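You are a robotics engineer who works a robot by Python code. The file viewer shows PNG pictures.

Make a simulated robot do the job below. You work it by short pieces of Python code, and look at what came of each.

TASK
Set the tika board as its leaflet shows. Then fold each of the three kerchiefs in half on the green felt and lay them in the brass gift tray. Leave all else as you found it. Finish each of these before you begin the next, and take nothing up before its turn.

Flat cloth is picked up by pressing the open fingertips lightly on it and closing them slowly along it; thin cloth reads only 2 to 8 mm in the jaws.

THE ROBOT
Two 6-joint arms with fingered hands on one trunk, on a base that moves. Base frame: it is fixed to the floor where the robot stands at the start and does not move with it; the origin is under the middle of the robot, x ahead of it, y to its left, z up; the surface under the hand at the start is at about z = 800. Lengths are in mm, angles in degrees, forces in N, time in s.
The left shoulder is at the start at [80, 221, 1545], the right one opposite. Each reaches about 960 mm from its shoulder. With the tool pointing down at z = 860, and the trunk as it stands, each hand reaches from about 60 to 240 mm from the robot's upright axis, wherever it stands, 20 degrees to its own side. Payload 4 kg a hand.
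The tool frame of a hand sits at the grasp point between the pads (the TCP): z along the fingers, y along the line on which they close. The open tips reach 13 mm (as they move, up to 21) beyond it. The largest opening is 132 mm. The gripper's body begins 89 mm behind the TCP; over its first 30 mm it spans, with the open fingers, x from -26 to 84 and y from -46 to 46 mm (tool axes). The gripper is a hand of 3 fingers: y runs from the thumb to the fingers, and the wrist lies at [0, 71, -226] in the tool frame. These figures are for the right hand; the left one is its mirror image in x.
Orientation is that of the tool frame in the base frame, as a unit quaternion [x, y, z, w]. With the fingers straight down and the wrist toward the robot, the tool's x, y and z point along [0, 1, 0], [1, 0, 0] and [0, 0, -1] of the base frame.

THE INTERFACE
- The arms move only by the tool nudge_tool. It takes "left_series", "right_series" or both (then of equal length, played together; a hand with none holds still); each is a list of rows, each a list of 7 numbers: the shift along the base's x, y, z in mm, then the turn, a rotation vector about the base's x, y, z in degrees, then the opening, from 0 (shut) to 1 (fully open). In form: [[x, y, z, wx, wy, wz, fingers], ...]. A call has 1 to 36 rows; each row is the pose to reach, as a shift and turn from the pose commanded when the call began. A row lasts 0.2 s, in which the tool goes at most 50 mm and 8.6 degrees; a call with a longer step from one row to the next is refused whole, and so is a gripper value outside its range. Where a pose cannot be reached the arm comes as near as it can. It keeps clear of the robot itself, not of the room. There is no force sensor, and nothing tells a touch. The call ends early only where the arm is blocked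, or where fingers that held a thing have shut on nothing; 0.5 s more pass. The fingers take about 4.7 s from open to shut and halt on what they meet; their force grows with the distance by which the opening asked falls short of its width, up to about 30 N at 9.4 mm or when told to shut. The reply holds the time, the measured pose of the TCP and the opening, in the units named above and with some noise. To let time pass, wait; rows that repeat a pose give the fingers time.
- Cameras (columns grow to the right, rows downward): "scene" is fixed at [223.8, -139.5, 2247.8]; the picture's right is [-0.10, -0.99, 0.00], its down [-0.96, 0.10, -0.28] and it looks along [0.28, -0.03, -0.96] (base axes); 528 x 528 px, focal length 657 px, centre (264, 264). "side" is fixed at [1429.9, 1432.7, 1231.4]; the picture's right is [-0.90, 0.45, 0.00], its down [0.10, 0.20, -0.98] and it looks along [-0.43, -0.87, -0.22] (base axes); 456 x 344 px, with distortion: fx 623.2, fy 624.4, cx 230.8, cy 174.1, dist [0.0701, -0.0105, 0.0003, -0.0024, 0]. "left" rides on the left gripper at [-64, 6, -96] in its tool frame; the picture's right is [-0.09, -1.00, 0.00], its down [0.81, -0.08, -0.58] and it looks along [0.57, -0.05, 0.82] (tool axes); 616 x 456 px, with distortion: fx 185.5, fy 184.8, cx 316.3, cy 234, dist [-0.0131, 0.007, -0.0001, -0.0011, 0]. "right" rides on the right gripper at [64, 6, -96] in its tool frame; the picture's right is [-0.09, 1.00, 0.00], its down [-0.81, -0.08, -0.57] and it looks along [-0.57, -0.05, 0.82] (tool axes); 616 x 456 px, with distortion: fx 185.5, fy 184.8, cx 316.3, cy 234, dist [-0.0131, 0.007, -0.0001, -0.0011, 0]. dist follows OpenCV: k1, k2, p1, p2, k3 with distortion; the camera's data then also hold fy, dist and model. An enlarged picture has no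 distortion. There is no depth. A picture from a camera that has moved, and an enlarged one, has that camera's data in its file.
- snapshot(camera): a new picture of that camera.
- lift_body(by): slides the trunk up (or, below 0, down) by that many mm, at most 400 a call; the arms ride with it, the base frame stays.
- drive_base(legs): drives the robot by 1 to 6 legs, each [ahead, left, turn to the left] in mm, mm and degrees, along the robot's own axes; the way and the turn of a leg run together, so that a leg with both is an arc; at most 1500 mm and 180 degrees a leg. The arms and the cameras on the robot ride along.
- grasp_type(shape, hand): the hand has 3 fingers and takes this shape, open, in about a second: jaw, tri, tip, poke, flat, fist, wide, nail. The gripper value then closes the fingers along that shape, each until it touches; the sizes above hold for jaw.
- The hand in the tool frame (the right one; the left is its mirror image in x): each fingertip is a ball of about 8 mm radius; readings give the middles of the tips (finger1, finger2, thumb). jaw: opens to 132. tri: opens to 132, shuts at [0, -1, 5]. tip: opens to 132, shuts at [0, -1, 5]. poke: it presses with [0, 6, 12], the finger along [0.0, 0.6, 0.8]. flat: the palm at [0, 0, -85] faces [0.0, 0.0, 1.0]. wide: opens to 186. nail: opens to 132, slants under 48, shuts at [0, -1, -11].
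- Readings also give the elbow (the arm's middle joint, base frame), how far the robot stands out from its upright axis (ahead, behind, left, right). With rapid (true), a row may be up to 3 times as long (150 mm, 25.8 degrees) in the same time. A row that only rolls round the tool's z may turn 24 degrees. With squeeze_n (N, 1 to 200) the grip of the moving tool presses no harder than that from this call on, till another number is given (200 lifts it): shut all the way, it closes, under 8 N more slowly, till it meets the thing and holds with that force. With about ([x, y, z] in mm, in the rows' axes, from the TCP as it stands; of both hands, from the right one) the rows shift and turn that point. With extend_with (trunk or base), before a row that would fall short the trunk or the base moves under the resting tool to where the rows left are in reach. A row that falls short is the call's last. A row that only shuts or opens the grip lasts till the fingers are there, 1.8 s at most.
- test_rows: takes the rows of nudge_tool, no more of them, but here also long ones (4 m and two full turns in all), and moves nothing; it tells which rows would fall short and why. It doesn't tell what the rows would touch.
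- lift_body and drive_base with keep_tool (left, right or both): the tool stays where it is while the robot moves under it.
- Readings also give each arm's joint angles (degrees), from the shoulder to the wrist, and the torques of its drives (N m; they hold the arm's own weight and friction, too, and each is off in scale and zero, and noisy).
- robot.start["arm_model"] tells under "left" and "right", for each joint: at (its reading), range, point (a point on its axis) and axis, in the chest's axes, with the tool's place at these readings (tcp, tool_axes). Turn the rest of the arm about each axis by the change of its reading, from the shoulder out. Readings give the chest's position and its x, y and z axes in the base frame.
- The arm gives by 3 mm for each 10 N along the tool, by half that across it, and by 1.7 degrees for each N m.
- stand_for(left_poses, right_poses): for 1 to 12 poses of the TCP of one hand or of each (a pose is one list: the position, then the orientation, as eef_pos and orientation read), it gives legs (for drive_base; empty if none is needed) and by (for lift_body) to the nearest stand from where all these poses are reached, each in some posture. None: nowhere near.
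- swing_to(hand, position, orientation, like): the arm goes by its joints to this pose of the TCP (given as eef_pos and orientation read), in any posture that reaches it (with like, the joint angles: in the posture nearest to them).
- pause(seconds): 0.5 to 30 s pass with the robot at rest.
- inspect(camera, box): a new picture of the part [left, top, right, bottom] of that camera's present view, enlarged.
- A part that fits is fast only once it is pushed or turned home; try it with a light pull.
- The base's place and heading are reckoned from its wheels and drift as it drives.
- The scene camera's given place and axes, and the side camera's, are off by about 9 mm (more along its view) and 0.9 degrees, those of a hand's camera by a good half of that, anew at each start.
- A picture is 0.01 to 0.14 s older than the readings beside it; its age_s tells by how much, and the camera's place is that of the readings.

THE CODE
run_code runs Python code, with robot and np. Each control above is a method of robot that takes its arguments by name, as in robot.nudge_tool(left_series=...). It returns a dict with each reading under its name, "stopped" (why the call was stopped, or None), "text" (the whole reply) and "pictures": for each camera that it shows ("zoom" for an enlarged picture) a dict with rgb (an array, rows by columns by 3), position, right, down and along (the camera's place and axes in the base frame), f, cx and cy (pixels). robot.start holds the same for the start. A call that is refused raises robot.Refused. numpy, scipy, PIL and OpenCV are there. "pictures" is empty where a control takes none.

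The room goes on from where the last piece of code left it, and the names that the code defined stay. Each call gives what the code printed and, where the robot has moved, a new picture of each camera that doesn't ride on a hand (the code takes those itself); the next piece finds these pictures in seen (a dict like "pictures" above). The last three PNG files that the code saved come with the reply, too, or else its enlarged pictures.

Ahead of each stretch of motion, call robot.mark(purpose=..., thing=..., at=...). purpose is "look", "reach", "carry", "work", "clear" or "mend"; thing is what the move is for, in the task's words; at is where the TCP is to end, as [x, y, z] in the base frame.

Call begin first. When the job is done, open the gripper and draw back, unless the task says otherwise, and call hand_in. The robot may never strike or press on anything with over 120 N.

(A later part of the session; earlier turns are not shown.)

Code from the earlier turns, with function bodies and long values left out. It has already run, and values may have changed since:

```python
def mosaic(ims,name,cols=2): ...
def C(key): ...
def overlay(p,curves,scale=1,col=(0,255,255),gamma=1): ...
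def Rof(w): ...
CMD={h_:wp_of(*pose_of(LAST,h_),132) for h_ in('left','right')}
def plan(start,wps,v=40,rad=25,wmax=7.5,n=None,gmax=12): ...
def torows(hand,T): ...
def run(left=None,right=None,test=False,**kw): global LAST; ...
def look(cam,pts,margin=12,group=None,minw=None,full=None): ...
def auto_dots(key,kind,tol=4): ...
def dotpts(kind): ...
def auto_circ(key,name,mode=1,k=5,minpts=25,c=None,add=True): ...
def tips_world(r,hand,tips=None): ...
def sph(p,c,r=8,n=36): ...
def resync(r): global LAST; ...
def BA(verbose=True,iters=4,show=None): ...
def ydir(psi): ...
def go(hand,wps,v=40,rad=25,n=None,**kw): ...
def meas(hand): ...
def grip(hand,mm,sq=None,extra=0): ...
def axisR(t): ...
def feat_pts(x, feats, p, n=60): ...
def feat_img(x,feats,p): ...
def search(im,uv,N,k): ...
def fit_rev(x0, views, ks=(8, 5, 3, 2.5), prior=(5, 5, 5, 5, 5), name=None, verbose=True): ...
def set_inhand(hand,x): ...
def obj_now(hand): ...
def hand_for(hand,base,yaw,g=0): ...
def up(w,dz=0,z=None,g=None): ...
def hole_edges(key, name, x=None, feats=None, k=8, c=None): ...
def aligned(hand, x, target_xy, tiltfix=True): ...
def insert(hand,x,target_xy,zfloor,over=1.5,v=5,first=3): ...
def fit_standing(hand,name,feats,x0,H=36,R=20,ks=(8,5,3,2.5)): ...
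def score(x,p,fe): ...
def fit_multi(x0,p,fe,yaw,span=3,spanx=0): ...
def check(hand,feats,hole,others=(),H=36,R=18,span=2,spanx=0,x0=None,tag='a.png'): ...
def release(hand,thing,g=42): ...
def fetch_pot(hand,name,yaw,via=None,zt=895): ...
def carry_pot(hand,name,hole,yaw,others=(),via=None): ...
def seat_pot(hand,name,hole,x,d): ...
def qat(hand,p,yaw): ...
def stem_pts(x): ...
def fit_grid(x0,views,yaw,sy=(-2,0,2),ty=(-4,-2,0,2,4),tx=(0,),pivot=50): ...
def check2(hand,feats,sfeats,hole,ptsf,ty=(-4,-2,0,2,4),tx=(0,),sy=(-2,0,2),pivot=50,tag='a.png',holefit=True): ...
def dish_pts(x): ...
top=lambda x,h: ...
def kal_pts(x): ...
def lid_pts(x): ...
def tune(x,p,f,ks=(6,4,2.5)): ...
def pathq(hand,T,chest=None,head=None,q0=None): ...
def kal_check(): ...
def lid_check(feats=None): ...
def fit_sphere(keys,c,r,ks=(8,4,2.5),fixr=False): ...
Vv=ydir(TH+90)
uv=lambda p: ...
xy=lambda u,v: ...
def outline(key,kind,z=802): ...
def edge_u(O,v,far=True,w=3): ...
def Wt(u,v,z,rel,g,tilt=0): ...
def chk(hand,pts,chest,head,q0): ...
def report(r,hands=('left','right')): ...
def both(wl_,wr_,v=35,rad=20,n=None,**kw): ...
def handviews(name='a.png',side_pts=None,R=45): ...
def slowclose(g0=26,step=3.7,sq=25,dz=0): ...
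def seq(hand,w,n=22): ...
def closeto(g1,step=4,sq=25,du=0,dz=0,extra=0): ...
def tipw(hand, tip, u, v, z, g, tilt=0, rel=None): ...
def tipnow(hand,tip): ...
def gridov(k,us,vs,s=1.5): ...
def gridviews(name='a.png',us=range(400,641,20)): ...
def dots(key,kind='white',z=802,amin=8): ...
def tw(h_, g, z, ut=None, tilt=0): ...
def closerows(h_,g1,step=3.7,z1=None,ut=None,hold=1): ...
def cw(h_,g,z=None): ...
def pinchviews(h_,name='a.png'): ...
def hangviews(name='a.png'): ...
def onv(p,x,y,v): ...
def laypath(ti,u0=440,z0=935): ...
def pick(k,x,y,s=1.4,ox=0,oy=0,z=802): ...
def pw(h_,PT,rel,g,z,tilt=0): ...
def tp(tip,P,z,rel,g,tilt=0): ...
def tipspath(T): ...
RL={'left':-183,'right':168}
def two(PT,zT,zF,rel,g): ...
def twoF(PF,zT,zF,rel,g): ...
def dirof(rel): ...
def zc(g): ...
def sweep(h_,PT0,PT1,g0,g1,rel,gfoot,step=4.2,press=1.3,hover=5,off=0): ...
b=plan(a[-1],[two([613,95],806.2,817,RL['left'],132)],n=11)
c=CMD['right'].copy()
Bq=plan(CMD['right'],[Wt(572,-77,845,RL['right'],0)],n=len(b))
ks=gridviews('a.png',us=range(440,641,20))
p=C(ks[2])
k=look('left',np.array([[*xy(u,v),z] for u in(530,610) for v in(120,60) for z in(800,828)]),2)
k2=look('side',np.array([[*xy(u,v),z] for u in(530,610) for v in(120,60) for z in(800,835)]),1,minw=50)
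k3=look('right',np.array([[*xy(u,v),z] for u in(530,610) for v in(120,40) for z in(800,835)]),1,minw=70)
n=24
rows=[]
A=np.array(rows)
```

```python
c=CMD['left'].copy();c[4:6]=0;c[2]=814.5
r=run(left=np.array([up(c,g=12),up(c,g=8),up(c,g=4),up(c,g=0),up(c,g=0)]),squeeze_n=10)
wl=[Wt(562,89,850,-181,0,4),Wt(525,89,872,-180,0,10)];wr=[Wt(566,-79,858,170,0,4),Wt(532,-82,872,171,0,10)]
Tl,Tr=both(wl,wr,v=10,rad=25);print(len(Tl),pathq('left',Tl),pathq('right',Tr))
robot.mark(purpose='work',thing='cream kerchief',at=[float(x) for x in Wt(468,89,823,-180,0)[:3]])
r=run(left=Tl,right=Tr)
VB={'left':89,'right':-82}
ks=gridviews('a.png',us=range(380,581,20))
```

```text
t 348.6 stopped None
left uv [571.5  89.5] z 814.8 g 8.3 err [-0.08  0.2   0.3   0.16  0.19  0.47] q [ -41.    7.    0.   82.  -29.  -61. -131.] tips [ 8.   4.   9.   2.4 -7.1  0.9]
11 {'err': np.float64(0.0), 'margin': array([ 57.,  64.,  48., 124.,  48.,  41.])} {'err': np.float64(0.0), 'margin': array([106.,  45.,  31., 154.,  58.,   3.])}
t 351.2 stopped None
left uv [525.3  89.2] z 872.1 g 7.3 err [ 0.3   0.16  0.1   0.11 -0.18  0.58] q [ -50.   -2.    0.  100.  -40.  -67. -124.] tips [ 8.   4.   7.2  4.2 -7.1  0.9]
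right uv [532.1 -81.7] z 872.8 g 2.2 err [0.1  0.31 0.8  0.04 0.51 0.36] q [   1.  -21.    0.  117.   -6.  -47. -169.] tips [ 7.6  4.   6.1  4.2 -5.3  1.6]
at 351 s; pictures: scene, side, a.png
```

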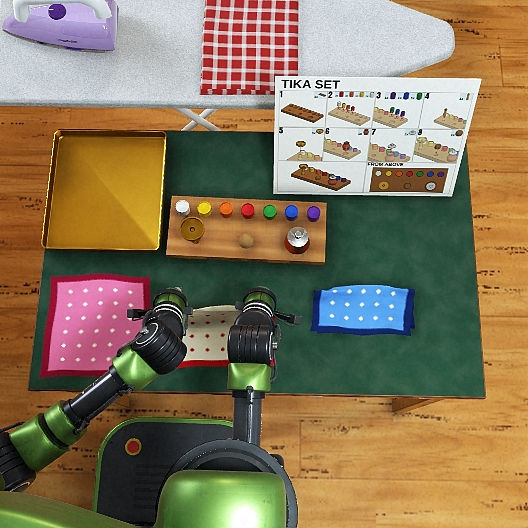

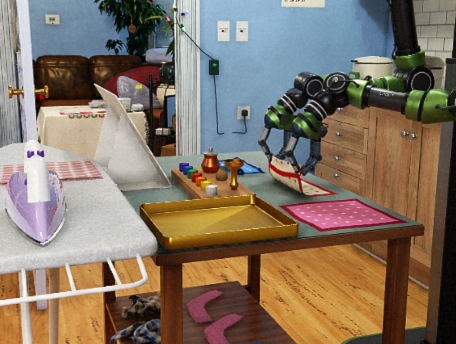

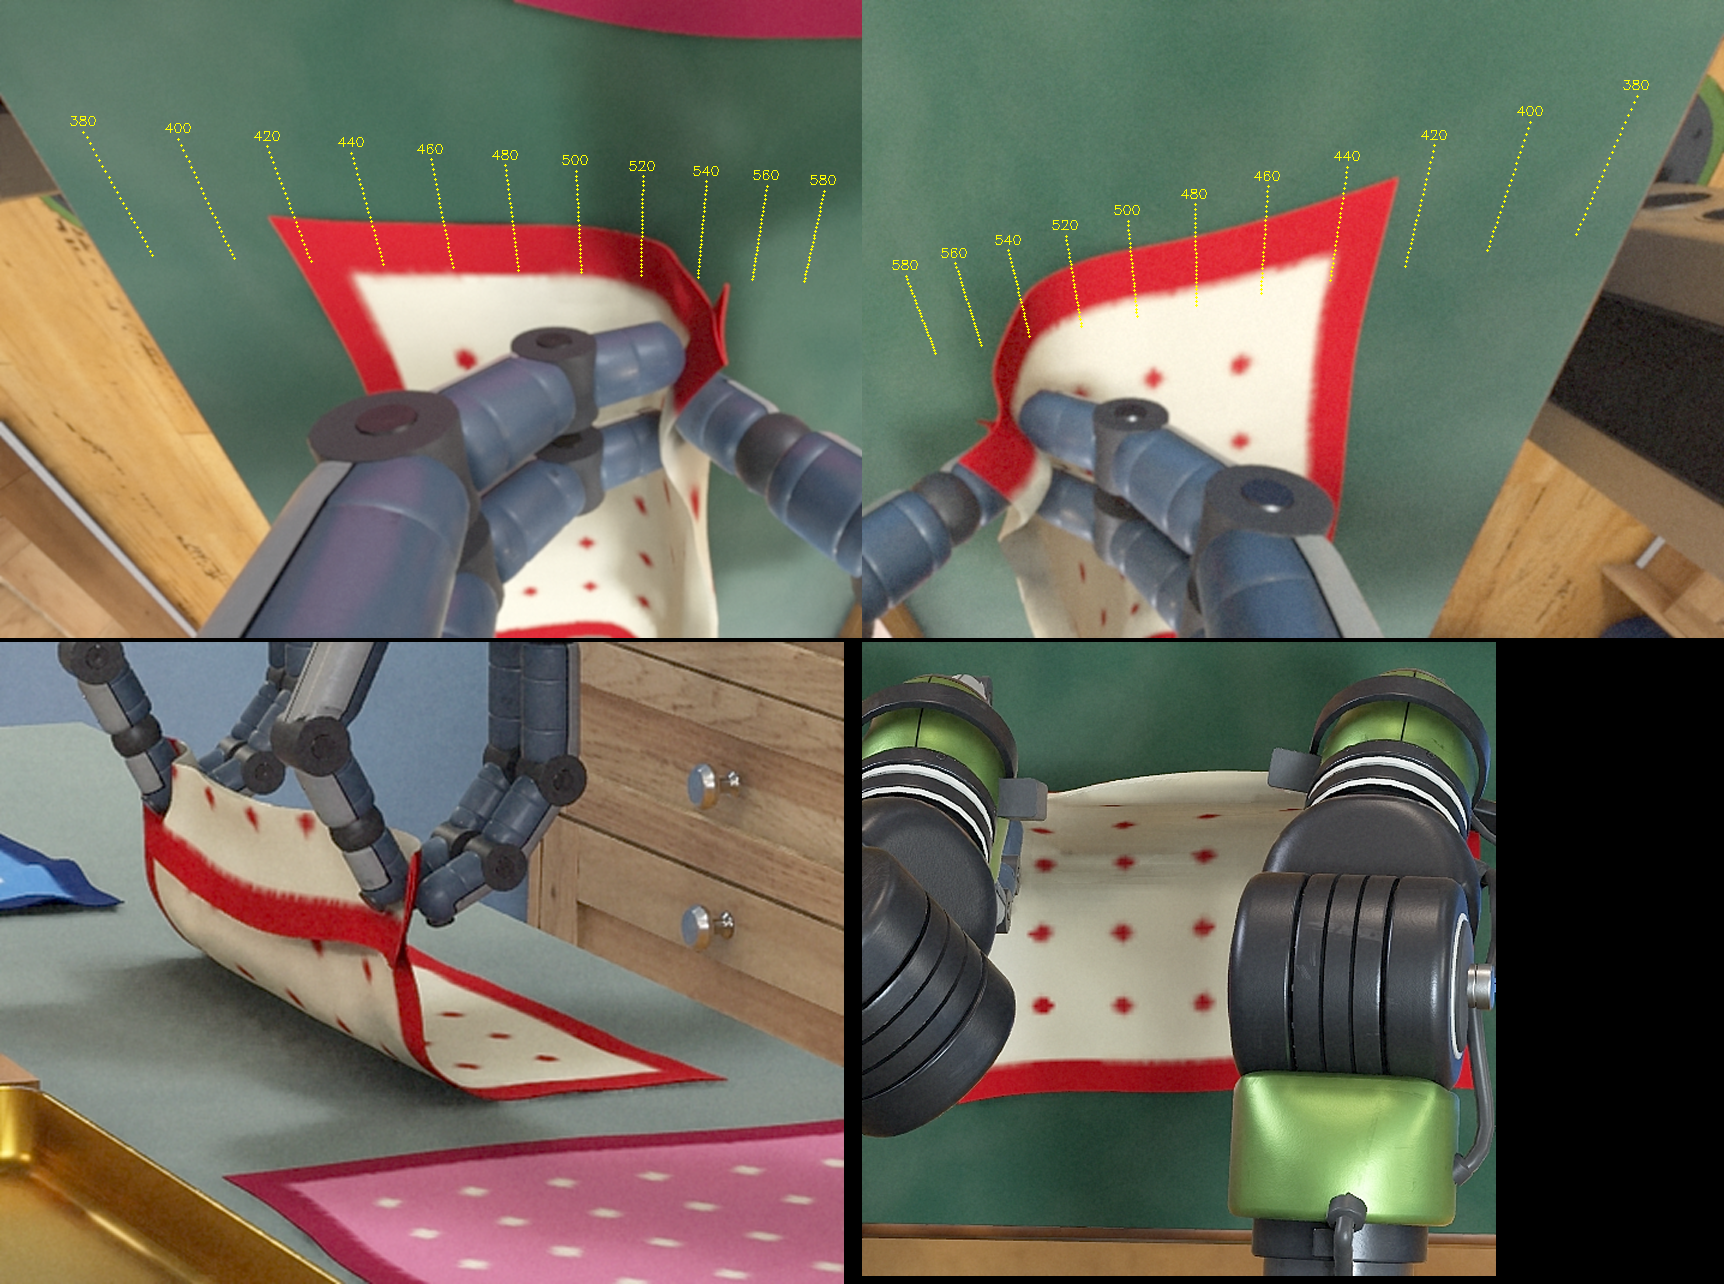

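```python
NL=pick(ks[0],270,215);NR=pick(ks[1],1398,178,ox=862);print(NL,NR,np.linalg.norm(NL-NR),'sides',pick(ks[0],560,224),pick(ks[1],1150,250,ox=862),'hem',pick(ks[0],362,385),pick(ks[1],1345,430,ox=862))
p=C(ks[2])
for n,(x,y) in(('crest',(417,852)),('flap tip',(397,962)),('liftoff',(480,1098)),('corner',(726,1079))):
    print(n,onv(p,x/1.85,(y-642)/1.85,113))
for ti in(15,25):
    fl=[Wt(u,89,z,-180,0,t) for u,z,t in((525,872,10),(495,855,ti),(478,823,ti),(450,825,ti))];fr=[Wt(u,-84,z,169,0,t) for u,z,t in((532,872,10),(503,855,ti),(486,823,ti),(455,825,ti))]
    print(ti,pathq('left',fl),pathq('right',fr))
```

```text
[414.1 111.7] [ 426.9 -116.3] 228.35901558729842 sides [494.3 113.8] [ 493.9 -112.2] hem [421.7  56. ] [426.9 -33.8]
crest [532.3 113.  887.3]
flap tip [538.2 113.  851.4]
liftoff [506.8 113.  803.6]
corner [416.2 113.  802.9]
15 {'err': np.float64(0.0), 'margin': array([ 44.,  57.,  48., 112.,  48.,  49.])} {'err': np.float64(0.0), 'margin': array([106.,  32.,  31., 151.,  69.,   6.])}
25 {'err': np.float64(0.0), 'margin': array([38., 56., 48., 99., 47., 49.])} {'err': np.float64(0.0), 'margin': array([105.,  28.,  31., 135.,  69.,   6.])}
at 351 s; pictures: none, as the robot has not moved
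```

```python
wl=[Wt(492,88.5,862,-179,0,19),Wt(475,88,824,-178,0,25)];wr=[Wt(501,-85,862,171,0,19),Wt(485,-87,824,171,0,25)]
Tl,Tr=both(wl,wr,v=8,rad=30);print(len(Tl),pathq('left',Tl),pathq('right',Tr))
r=run(left=Tl,right=Tr)
def foldviews(name='a.png',u0=400,u1=560):
    us=range(u0,u1+1,20)
    kl=look('left',np.array([[*xy(u,VB['left']+dv),z] for u in(u0,u1) for dv in(30,-30) for z in(800,825)]),4)
    kr=look('right',np.array([[*xy(u,VB['right']+dv),z] for u in(u0,u1) for dv in(-30,30) for z in(800,825)]),4)
    k=look('side',np.array([[*xy(u,VB['left']+25),z] for u in(u0,u1) for z in(798,850)]),2,minw=50)
    k2=look('side',np.array([[*xy(u,v),z] for u in(u0,u1) for v in(VB['left']+25,VB['right']-25) for z in(800,850)]),2)
    mosaic([gridov(kl,us,(VB['left']+45,VB['left']+25),1.4),gridov(kr,us,(VB['right']-50,VB['right']-30),1.4),overlay(C(k),[],1.85,gamma=.65),overlay(C(k2),[],1.85,gamma=.65)],name);return kl,kr,k,k2
ks=foldviews()
```

```text
13 {'err': np.float64(0.0), 'margin': array([42., 58., 47., 99., 48., 49.])} {'err': np.float64(0.0), 'margin': array([104.,  33.,  30., 152.,  69.,   3.])}
t 354.3 stopped None
left uv [474.4  87.8] z 824.6 g 7.3 err [-0.62 -0.08  0.6  -0.19 -0.09  0.45] q [-65.  -9.   0.  93. -65. -66. -94.] tips [ 8.   4.   8.2  4.2 -7.1  0.9]
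right uv [484.1 -86.8] z 825.1 g 2.2 err [-0.84  0.29  1.1   0.14  0.32  0.38] q [   3.  -34.    0.  110.   -9.  -12. -166.] tips [ 7.6  4.   6.1  4.2 -5.3  1.6]
at 354 s; pictures: scene, side, a.png
```

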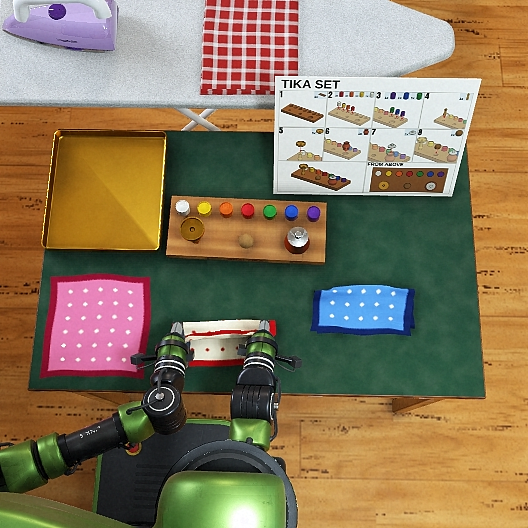

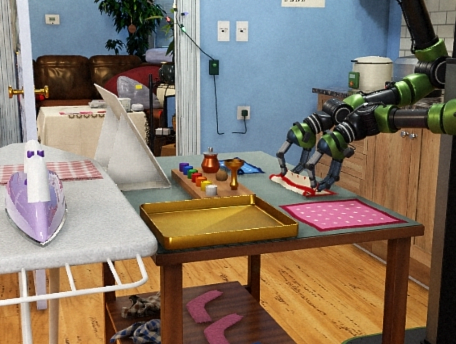

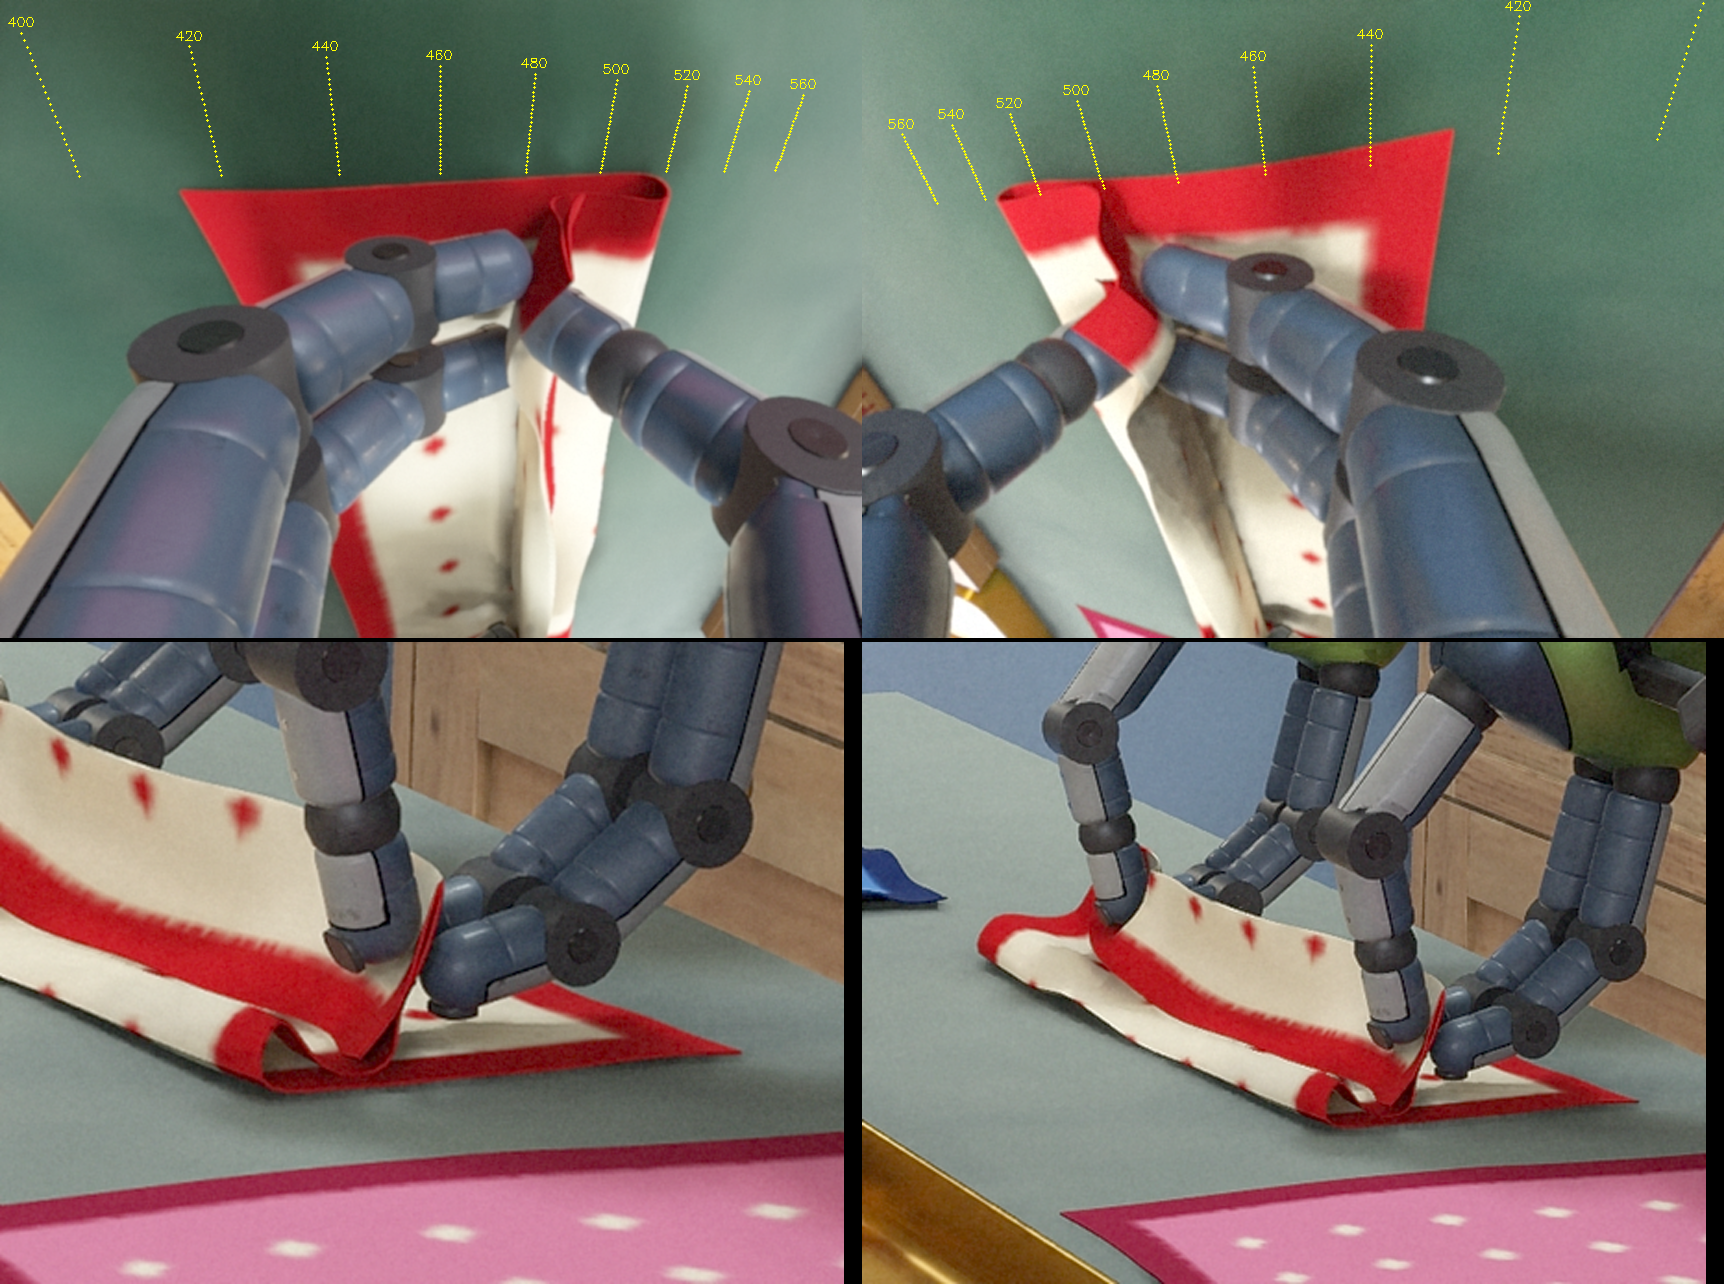

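```python
RL={'left':-178,'right':171}
T={}
for h_ in CMD:
    w=CMD[h_];t0=w[:3]+Rof(w)@np.array([0,-9,4.1]);P=uv(t0);z0=t0[2];rows=[]
    for i,g in enumerate(np.linspace(8,44,9)):
        s=i/8;tilt=25-17*s
        rows.append(tp('T',P+[-12*s,0],z0+.5*s,RL[h_],g,tilt))
    T[h_]=np.array(rows)
print(tipspath(T['left']).round(0)[::2])
robot.mark(purpose='clear',thing='cream kerchief',at=[float(x) for x in T['left'][-1][:3]])
r=run(**T,squeeze_n=10)
ks=foldviews()
```

```text
[[463.  88. 813. 485.  88. 824.]
 [450.  87. 811. 482.  88. 824.]
 [438.  87. 811. 479.  88. 824.]
 [425.  87. 813. 476.  88. 824.]
 [413.  86. 815. 473.  88. 825.]]
t 357.1 stopped None
left uv [440.7  87.4] z 824.8 g 43.2 err [-0.89  0.3   0.47 -0.01  0.02  0.53] q [ -61.   -8.    0.   98.  -44.  -71. -109.] tips [ 29.9   5.   29.7   5.8 -31.3   3.9]
right uv [451.6 -83.3] z 825.5 g 43.2 err [-0.27  0.27  1.21  0.06  0.28 -0.06] q [   0.  -32.    0.  116.  -10.  -37. -166.] tips [ 30.3   4.9  30.6   5.9 -31.2   2.9]
at 357 s; pictures: scene, side, a.png
```

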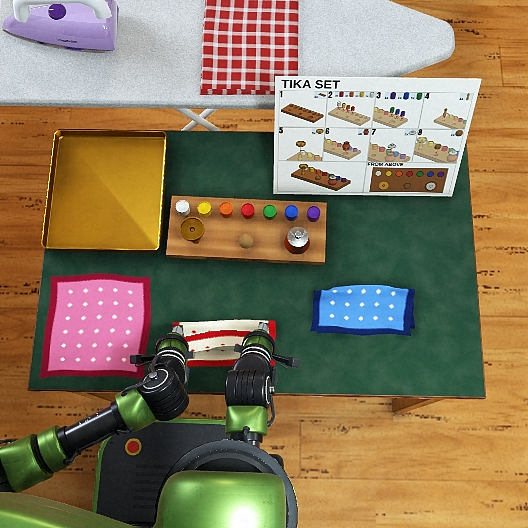

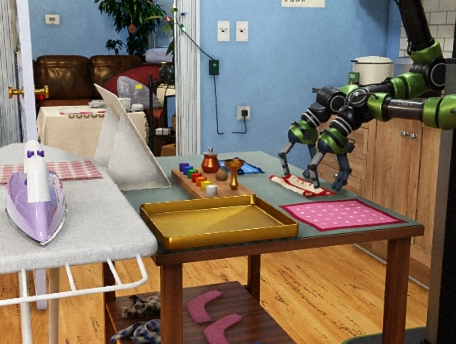

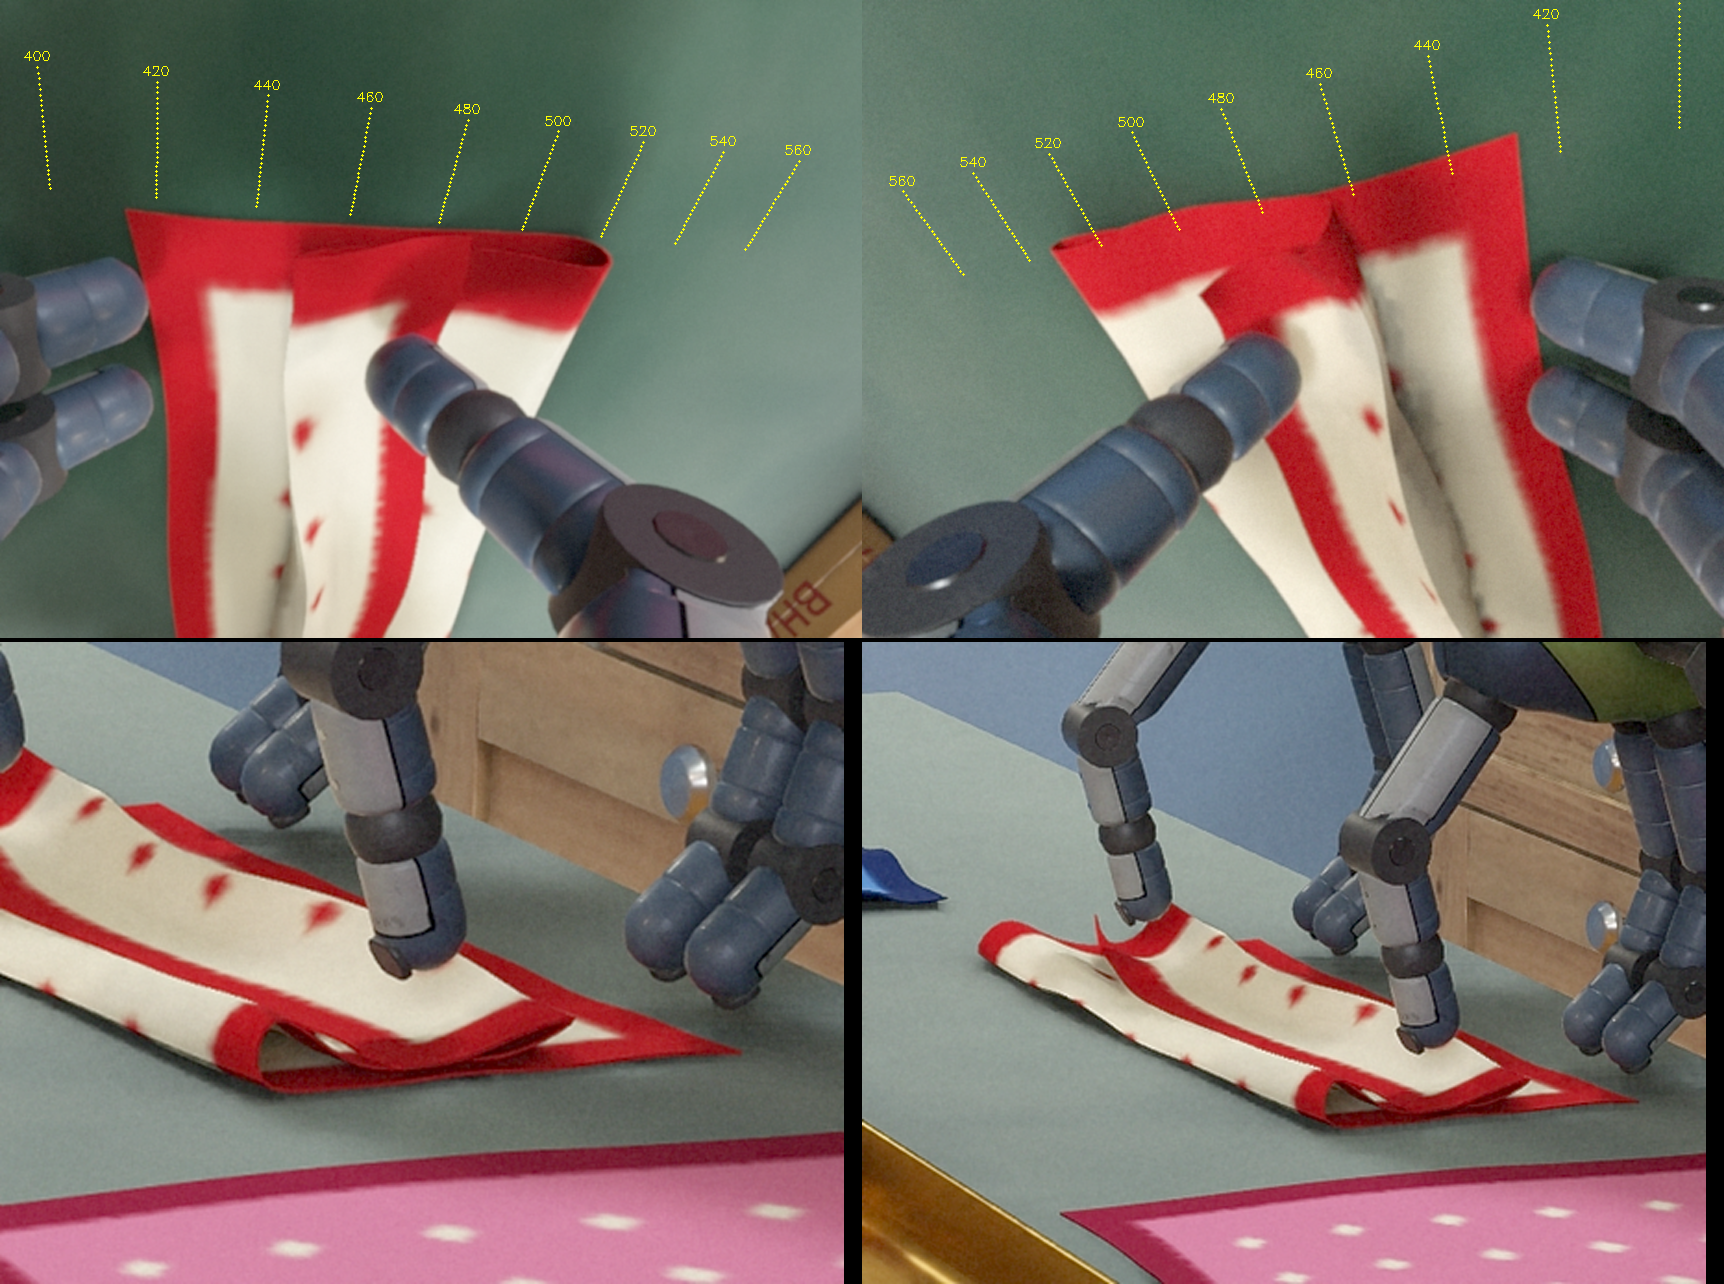

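```python
print('fold L',pick(ks[0],610,257,z=811),pick(ks[0],560,360,z=812),'flap edge',pick(ks[0],470,240,z=808),pick(ks[0],424,460,z=808),'crease',pick(ks[0],293,300,z=813))
print('fold R',pick(ks[1],1053,247,ox=862,z=811),pick(ks[1],1130,365,ox=862,z=812),'flap edge',pick(ks[1],1202,293,ox=862,z=822),pick(ks[1],1268,435,ox=862,z=810),'crease',pick(ks[1],1365,300,ox=862,z=820))
p=C(ks[2])
for n,(x,y) in(('loop front',(259,1060)),('loop top',(283,1016)),('dip',(375,1068)),('crease',(572,1020)),('corner',(740,1052))):
    print(n,onv(p,x/1.85,(y-642)/1.85,113))
FF={'left':np.array([496.,88.]),'right':np.array([507.,-85.])};G=24.
W_={h_:[up(CMD[h_],z=848,g=40),twoF(FF[h_],838,838,RL[h_],G),twoF(FF[h_],828,828,RL[h_],G)] for h_ in CMD}
Tl,Tr=both(W_['left'],W_['right'],v=14,rad=14);print(len(Tl),pathq('left',Tl),pathq('right',Tr));print(tipspath(Tl).round(0))
```

```text
fold L [517.1 112.2] [515.9  86.8] flap edge [485.2 112.5] [492.4  51.6] crease [448.   98.8]
fold R [ 523.3 -116. ] [521.2 -86.7] flap edge [ 487.7 -104.9] [497.1 -60.7] crease [457.8 -97.4]
loop front [516.7 113.  809.4]
loop top [512.1 113.  817.5]
dip [492.7 113.  806. ]
crease [452.  113.  812.1]
corner [416.1 113.  803.1]
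11 {'err': np.float64(0.0), 'margin': array([ 46.,  59.,  46., 120.,  42.,  45.])} {'err': np.float64(0.0), 'margin': array([105.,  35.,  28., 154.,  59.,   0.])}
[[413.  86. 817. 473.  88. 827.]
 [413.  86. 824. 472.  88. 833.]
 [416.  86. 834. 473.  88. 843.]
 [429.  87. 839. 482.  88. 846.]
 [442.  87. 839. 494.  89. 844.]
 [456.  87. 839. 505.  89. 843.]
 [470.  87. 839. 516.  89. 841.]
 [483.  88. 838. 527.  89. 839.]
 [494.  88. 836. 536.  89. 836.]
 [496.  88. 830. 537.  89. 830.]
 [496.  88. 828. 537.  89. 828.]]
at 357 s; pictures: none, as the robot has not moved
```

```python
RL={'left':-179,'right':169};FF={'left':np.array([497.,88.]),'right':np.array([502.,-85.])};G=24.
W_={h_:[up(CMD[h_],z=848,g=40),twoF(FF[h_],838,838,RL[h_],G),twoF(FF[h_],809.8,810.8,RL[h_],G)] for h_ in CMD}
Tl,Tr=both(W_['left'],W_['right'],v=13,rad=10)
T={h_:np.vstack([X,[twoF(FF[h_],809.8,810.8,RL[h_],g) for g in(24,20.5,17,13.5)]]) for h_,X in(('left',Tl),('right',Tr))}
print(pathq('left',T['left']),pathq('right',T['right']))
robot.mark(purpose='mend',thing='cream kerchief',at=[float(x) for x in T['left'][-1][:3]])
r=run(**T,squeeze_n=10);print([tipnow(h_,t_).round(1) for h_ in CMD for t_ in 'TF'])
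ks=foldviews(u0=440,u1=560)
```

```text
{'err': np.float64(0.0), 'margin': array([ 46.,  59.,  46., 120.,  42.,  44.])} {'err': np.float64(0.0), 'margin': array([105.,  34.,  28., 154.,  59.,   3.])}
t 361.2 stopped None
left uv [512.1  87.5] z 814.4 g 11.4 err [-0.03 -0.72 -0.47  0.1  -0.    0.33] q [ -46.    2.    0.   89.  -28.  -68. -127.] tips [ 10.    3.6  10.8   3.9 -11.5   2.6]
right uv [516.6 -87.9] z 815.8 g 16.0 err [-0.18 -0.04  0.93  0.04 -0.03  0.21] q [   2.  -15.    0.  106.   -7.  -55. -169.] tips [ 13.9   4.   13.7   4.8 -14.7   3.4]
[array([523.4,  87.7, 811. ]), array([501.5,  87.3, 811.4]), array([530.7, -91. , 811.4]), array([502.7, -85.6, 812.3])]
at 361 s; pictures: scene, side, a.png
```

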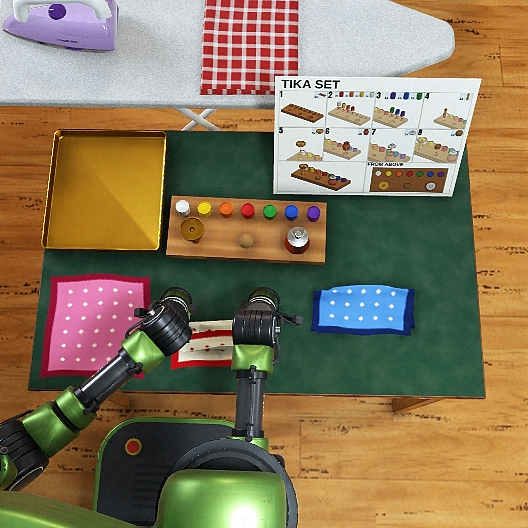

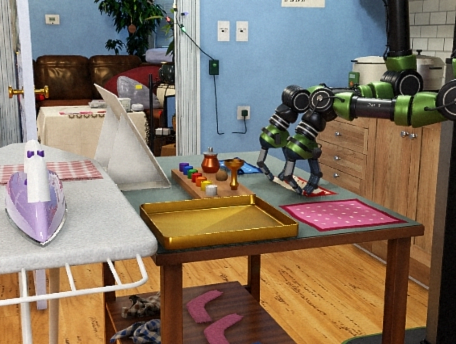

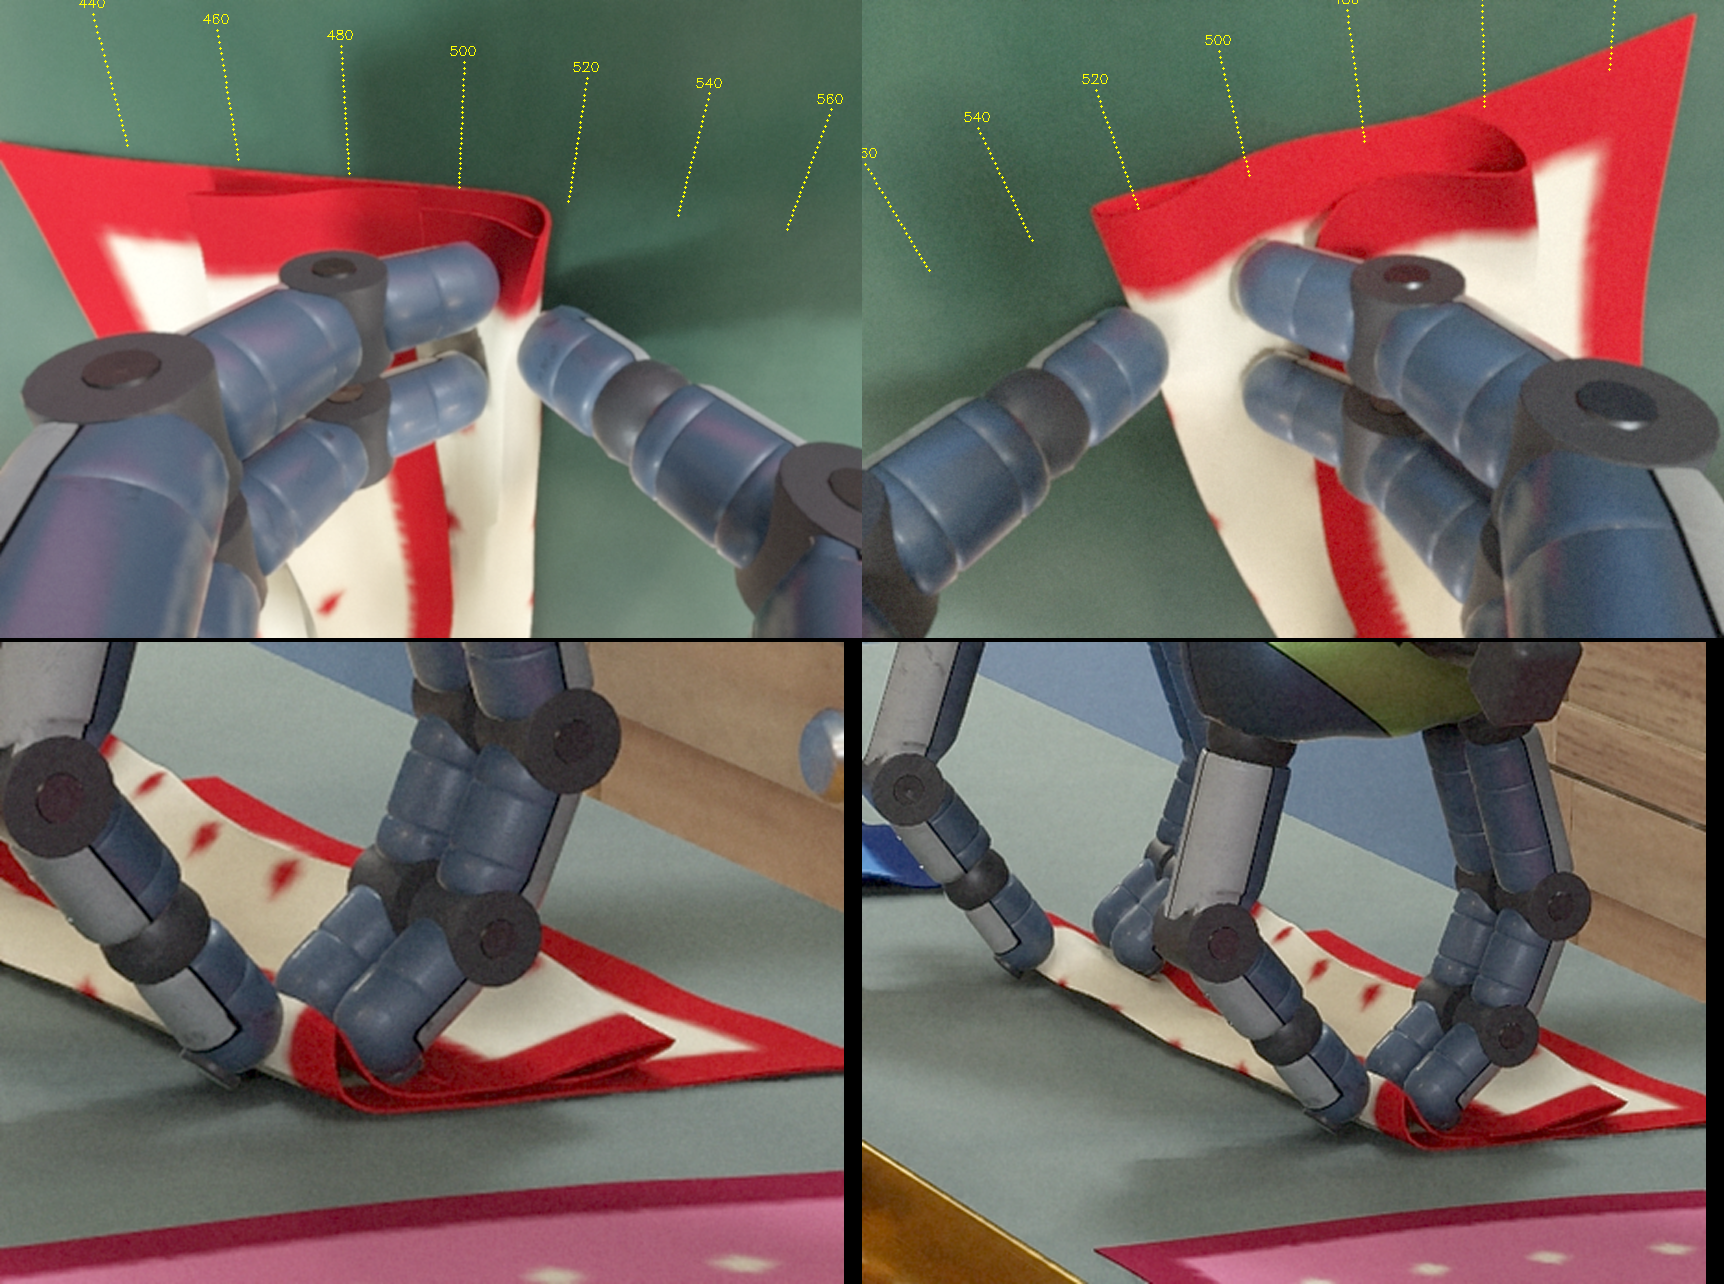

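```python
FF={'left':np.array([488.5,88.]),'right':np.array([492.5,-84.])};G0={'left':20.,'right':22.}
T={}
for h_ in CMD:
    g=G0[h_];a=[twoF(FF[h_]+[4,0],811.5,817,RL[h_],g-4),twoF(FF[h_],811.5,817,RL[h_],g),twoF(FF[h_],811,816,RL[h_],g),twoF(FF[h_],809.8,812,RL[h_],g),twoF(FF[h_],809.6,810.8,RL[h_],g)]
    T[h_]=np.array(a+[twoF(FF[h_],809.6,810.8,RL[h_],x) for x in np.linspace(g,9.5,4)[1:]])
    T[h_][:,4:6]=np.array([-1.*-Vv[0],-1.*-Vv[1]])*1.0  # keep one slight lean
    for i,w in enumerate(T[h_]): T[h_][i,2]=[820,821,820,816.5,814.8,814.6,814.6,814.6][i]
r=run(**T,squeeze_n=10);print([tipnow(h_,t_).round(1) for h_ in CMD for t_ in 'TF'])
ks=foldviews(u0=440,u1=560)
```

```text
t 364.4 stopped None
left uv [502.   87.9] z 814.8 g 7.8 err [ 0.33 -0.4   0.2   0.19 -0.05  0.46] q [ -48.    0.    0.   91.  -31.  -67. -124.] tips [  9.    4.2  10.    4.6 -11.4   3.4]
right uv [505.3 -86.6] z 814.7 g 7.3 err [-0.12 -0.13  0.1   0.04  0.22  0.1 ] q [   1.  -18.    0.  108.   -8.  -51. -168.] tips [  8.6   4.2  10.1   4.9 -11.7   2.7]
[array([513.3,  87.6, 811.1]), array([492.4,  87.7, 810.6]), array([516.8, -88.2, 811.8]), array([495.9, -85.1, 810.3])]
at 365 s; pictures: scene, side, a.png
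```

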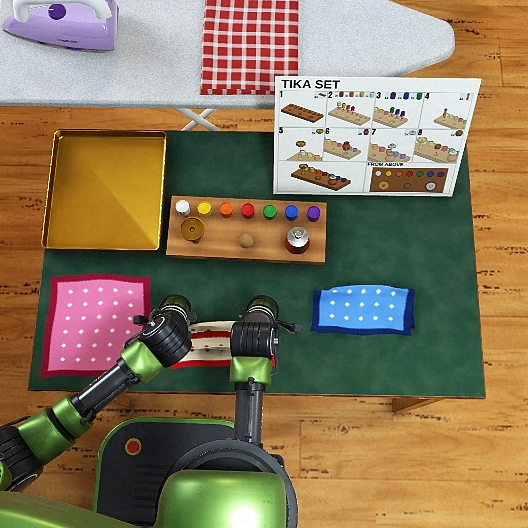

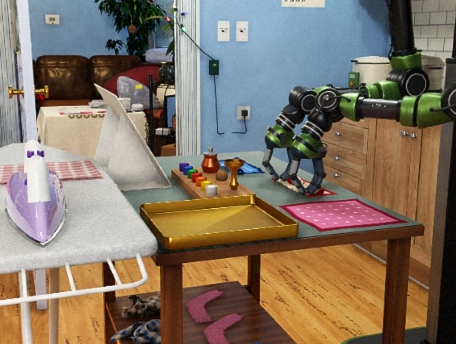

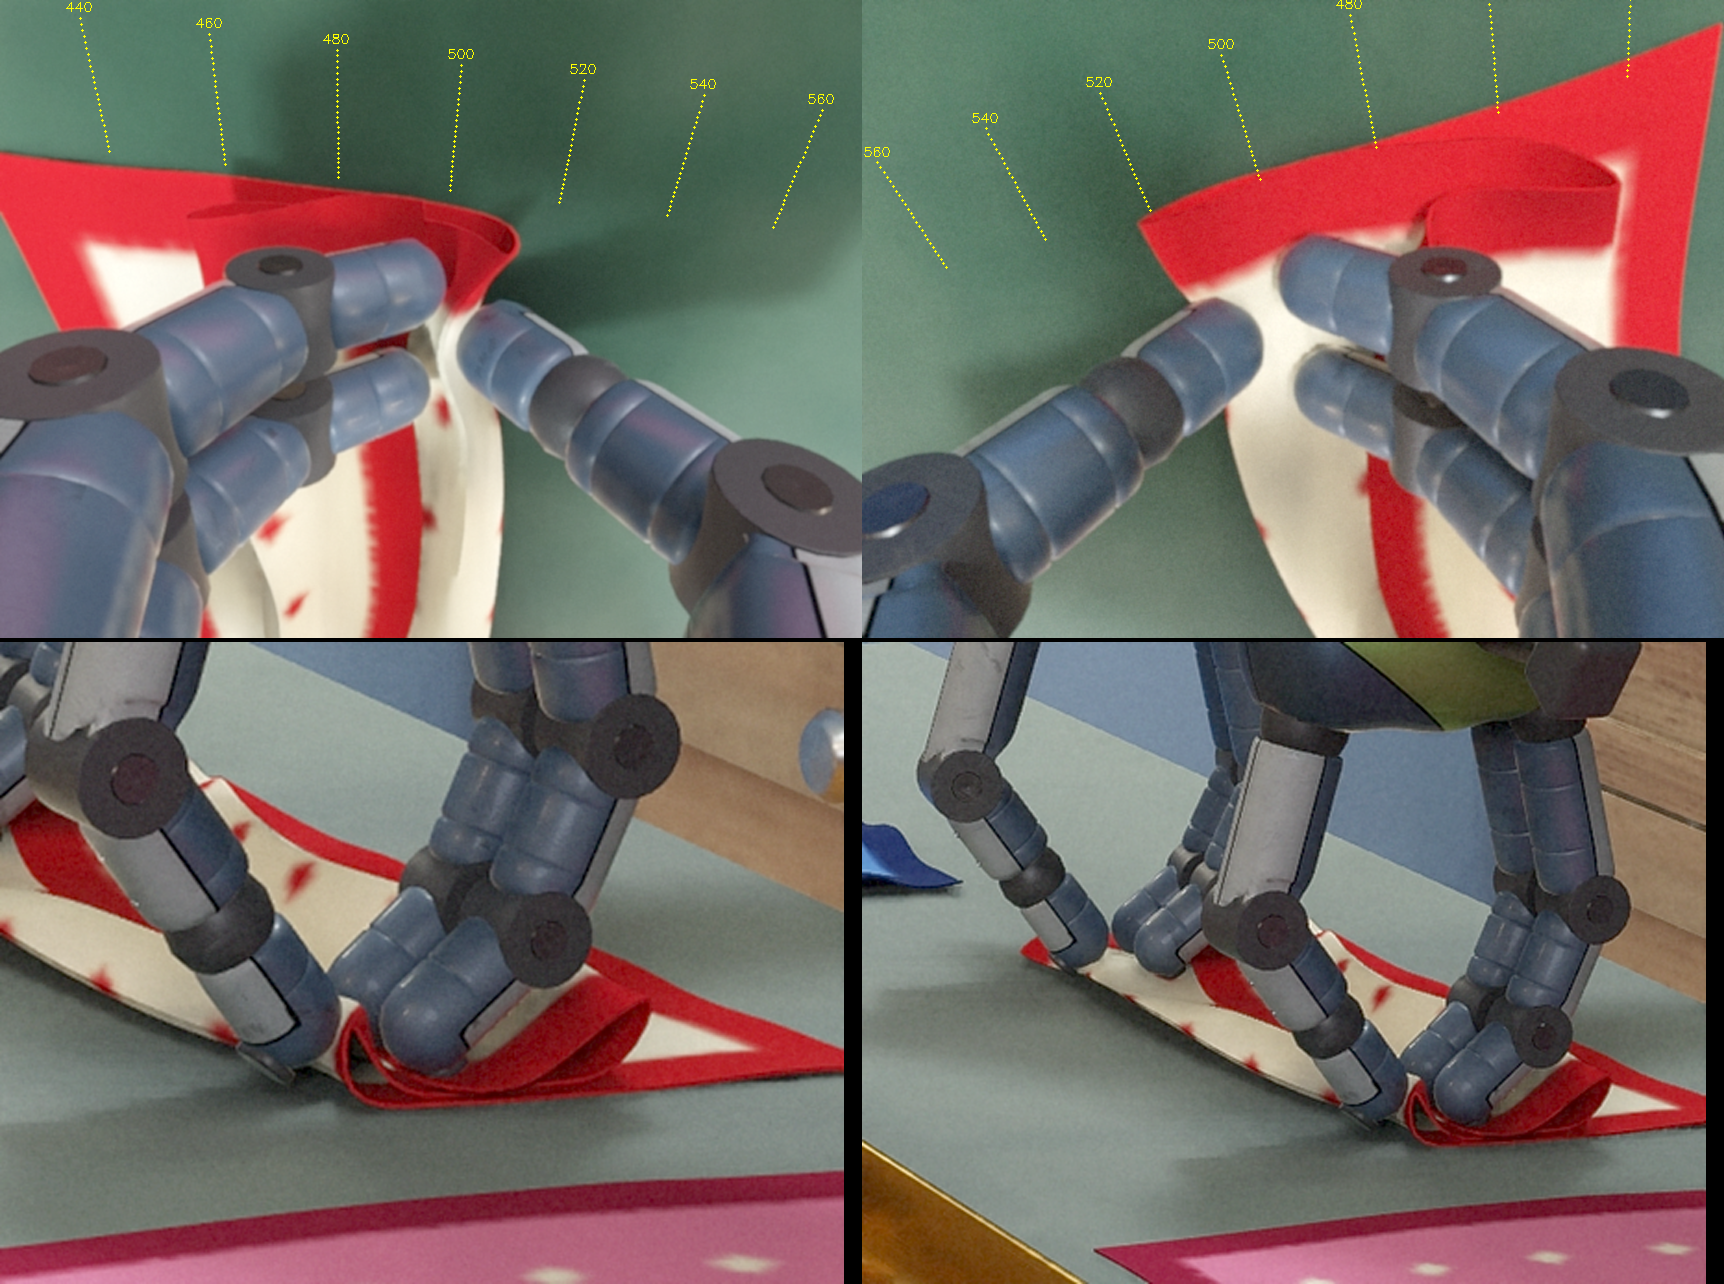

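```python
c=CMD['left'].copy();c[4:6]=0
B=plan(CMD['right'],[up(CMD['right'],z=832,g=14),Wt(512,-86,845,169,34,0)],n=6,rad=6)
r=run(left=np.array([up(c,g=6),up(c,g=3),up(c,g=0),up(c,g=0),up(c,g=0),up(c,g=0)]),right=B,squeeze_n=10)
r=go('left',[Wt(503,88,858,-179,0,0)],v=8)
ks=foldviews(u0=420,u1=560)
```

```text
t 366.2 stopped None
left uv [501.3  87.8] z 814.5 g 5.8 err [-0.37 -0.4  -0.1   0.19  0.02  0.49] q [ -49.   -0.    0.   91.  -32.  -67. -123.] tips [ 7.1  3.   7.4  3.8 -6.9  1.9]
right uv [511.7 -86.4] z 845.2 g 33.3 err [-0.37 -0.35  0.2   0.04  0.28  0.2 ] q [   1.  -18.    0.  113.   -7.  -56. -168.] tips [ 25.9   5.   25.3   5.9 -25.9   4.4]
t 368.4 stopped None
left uv [502.8  87.8] z 857.8 g 2.6 err [-0.23 -0.21 -0.2   0.19 -0.05  0.57] q [ -49.   -0.    0.   98.  -31.  -73. -127.] tips [ 7.5  4.4  5.8  4.2 -5.7  2.3]
at 368 s; pictures: scene, side, a.png
```

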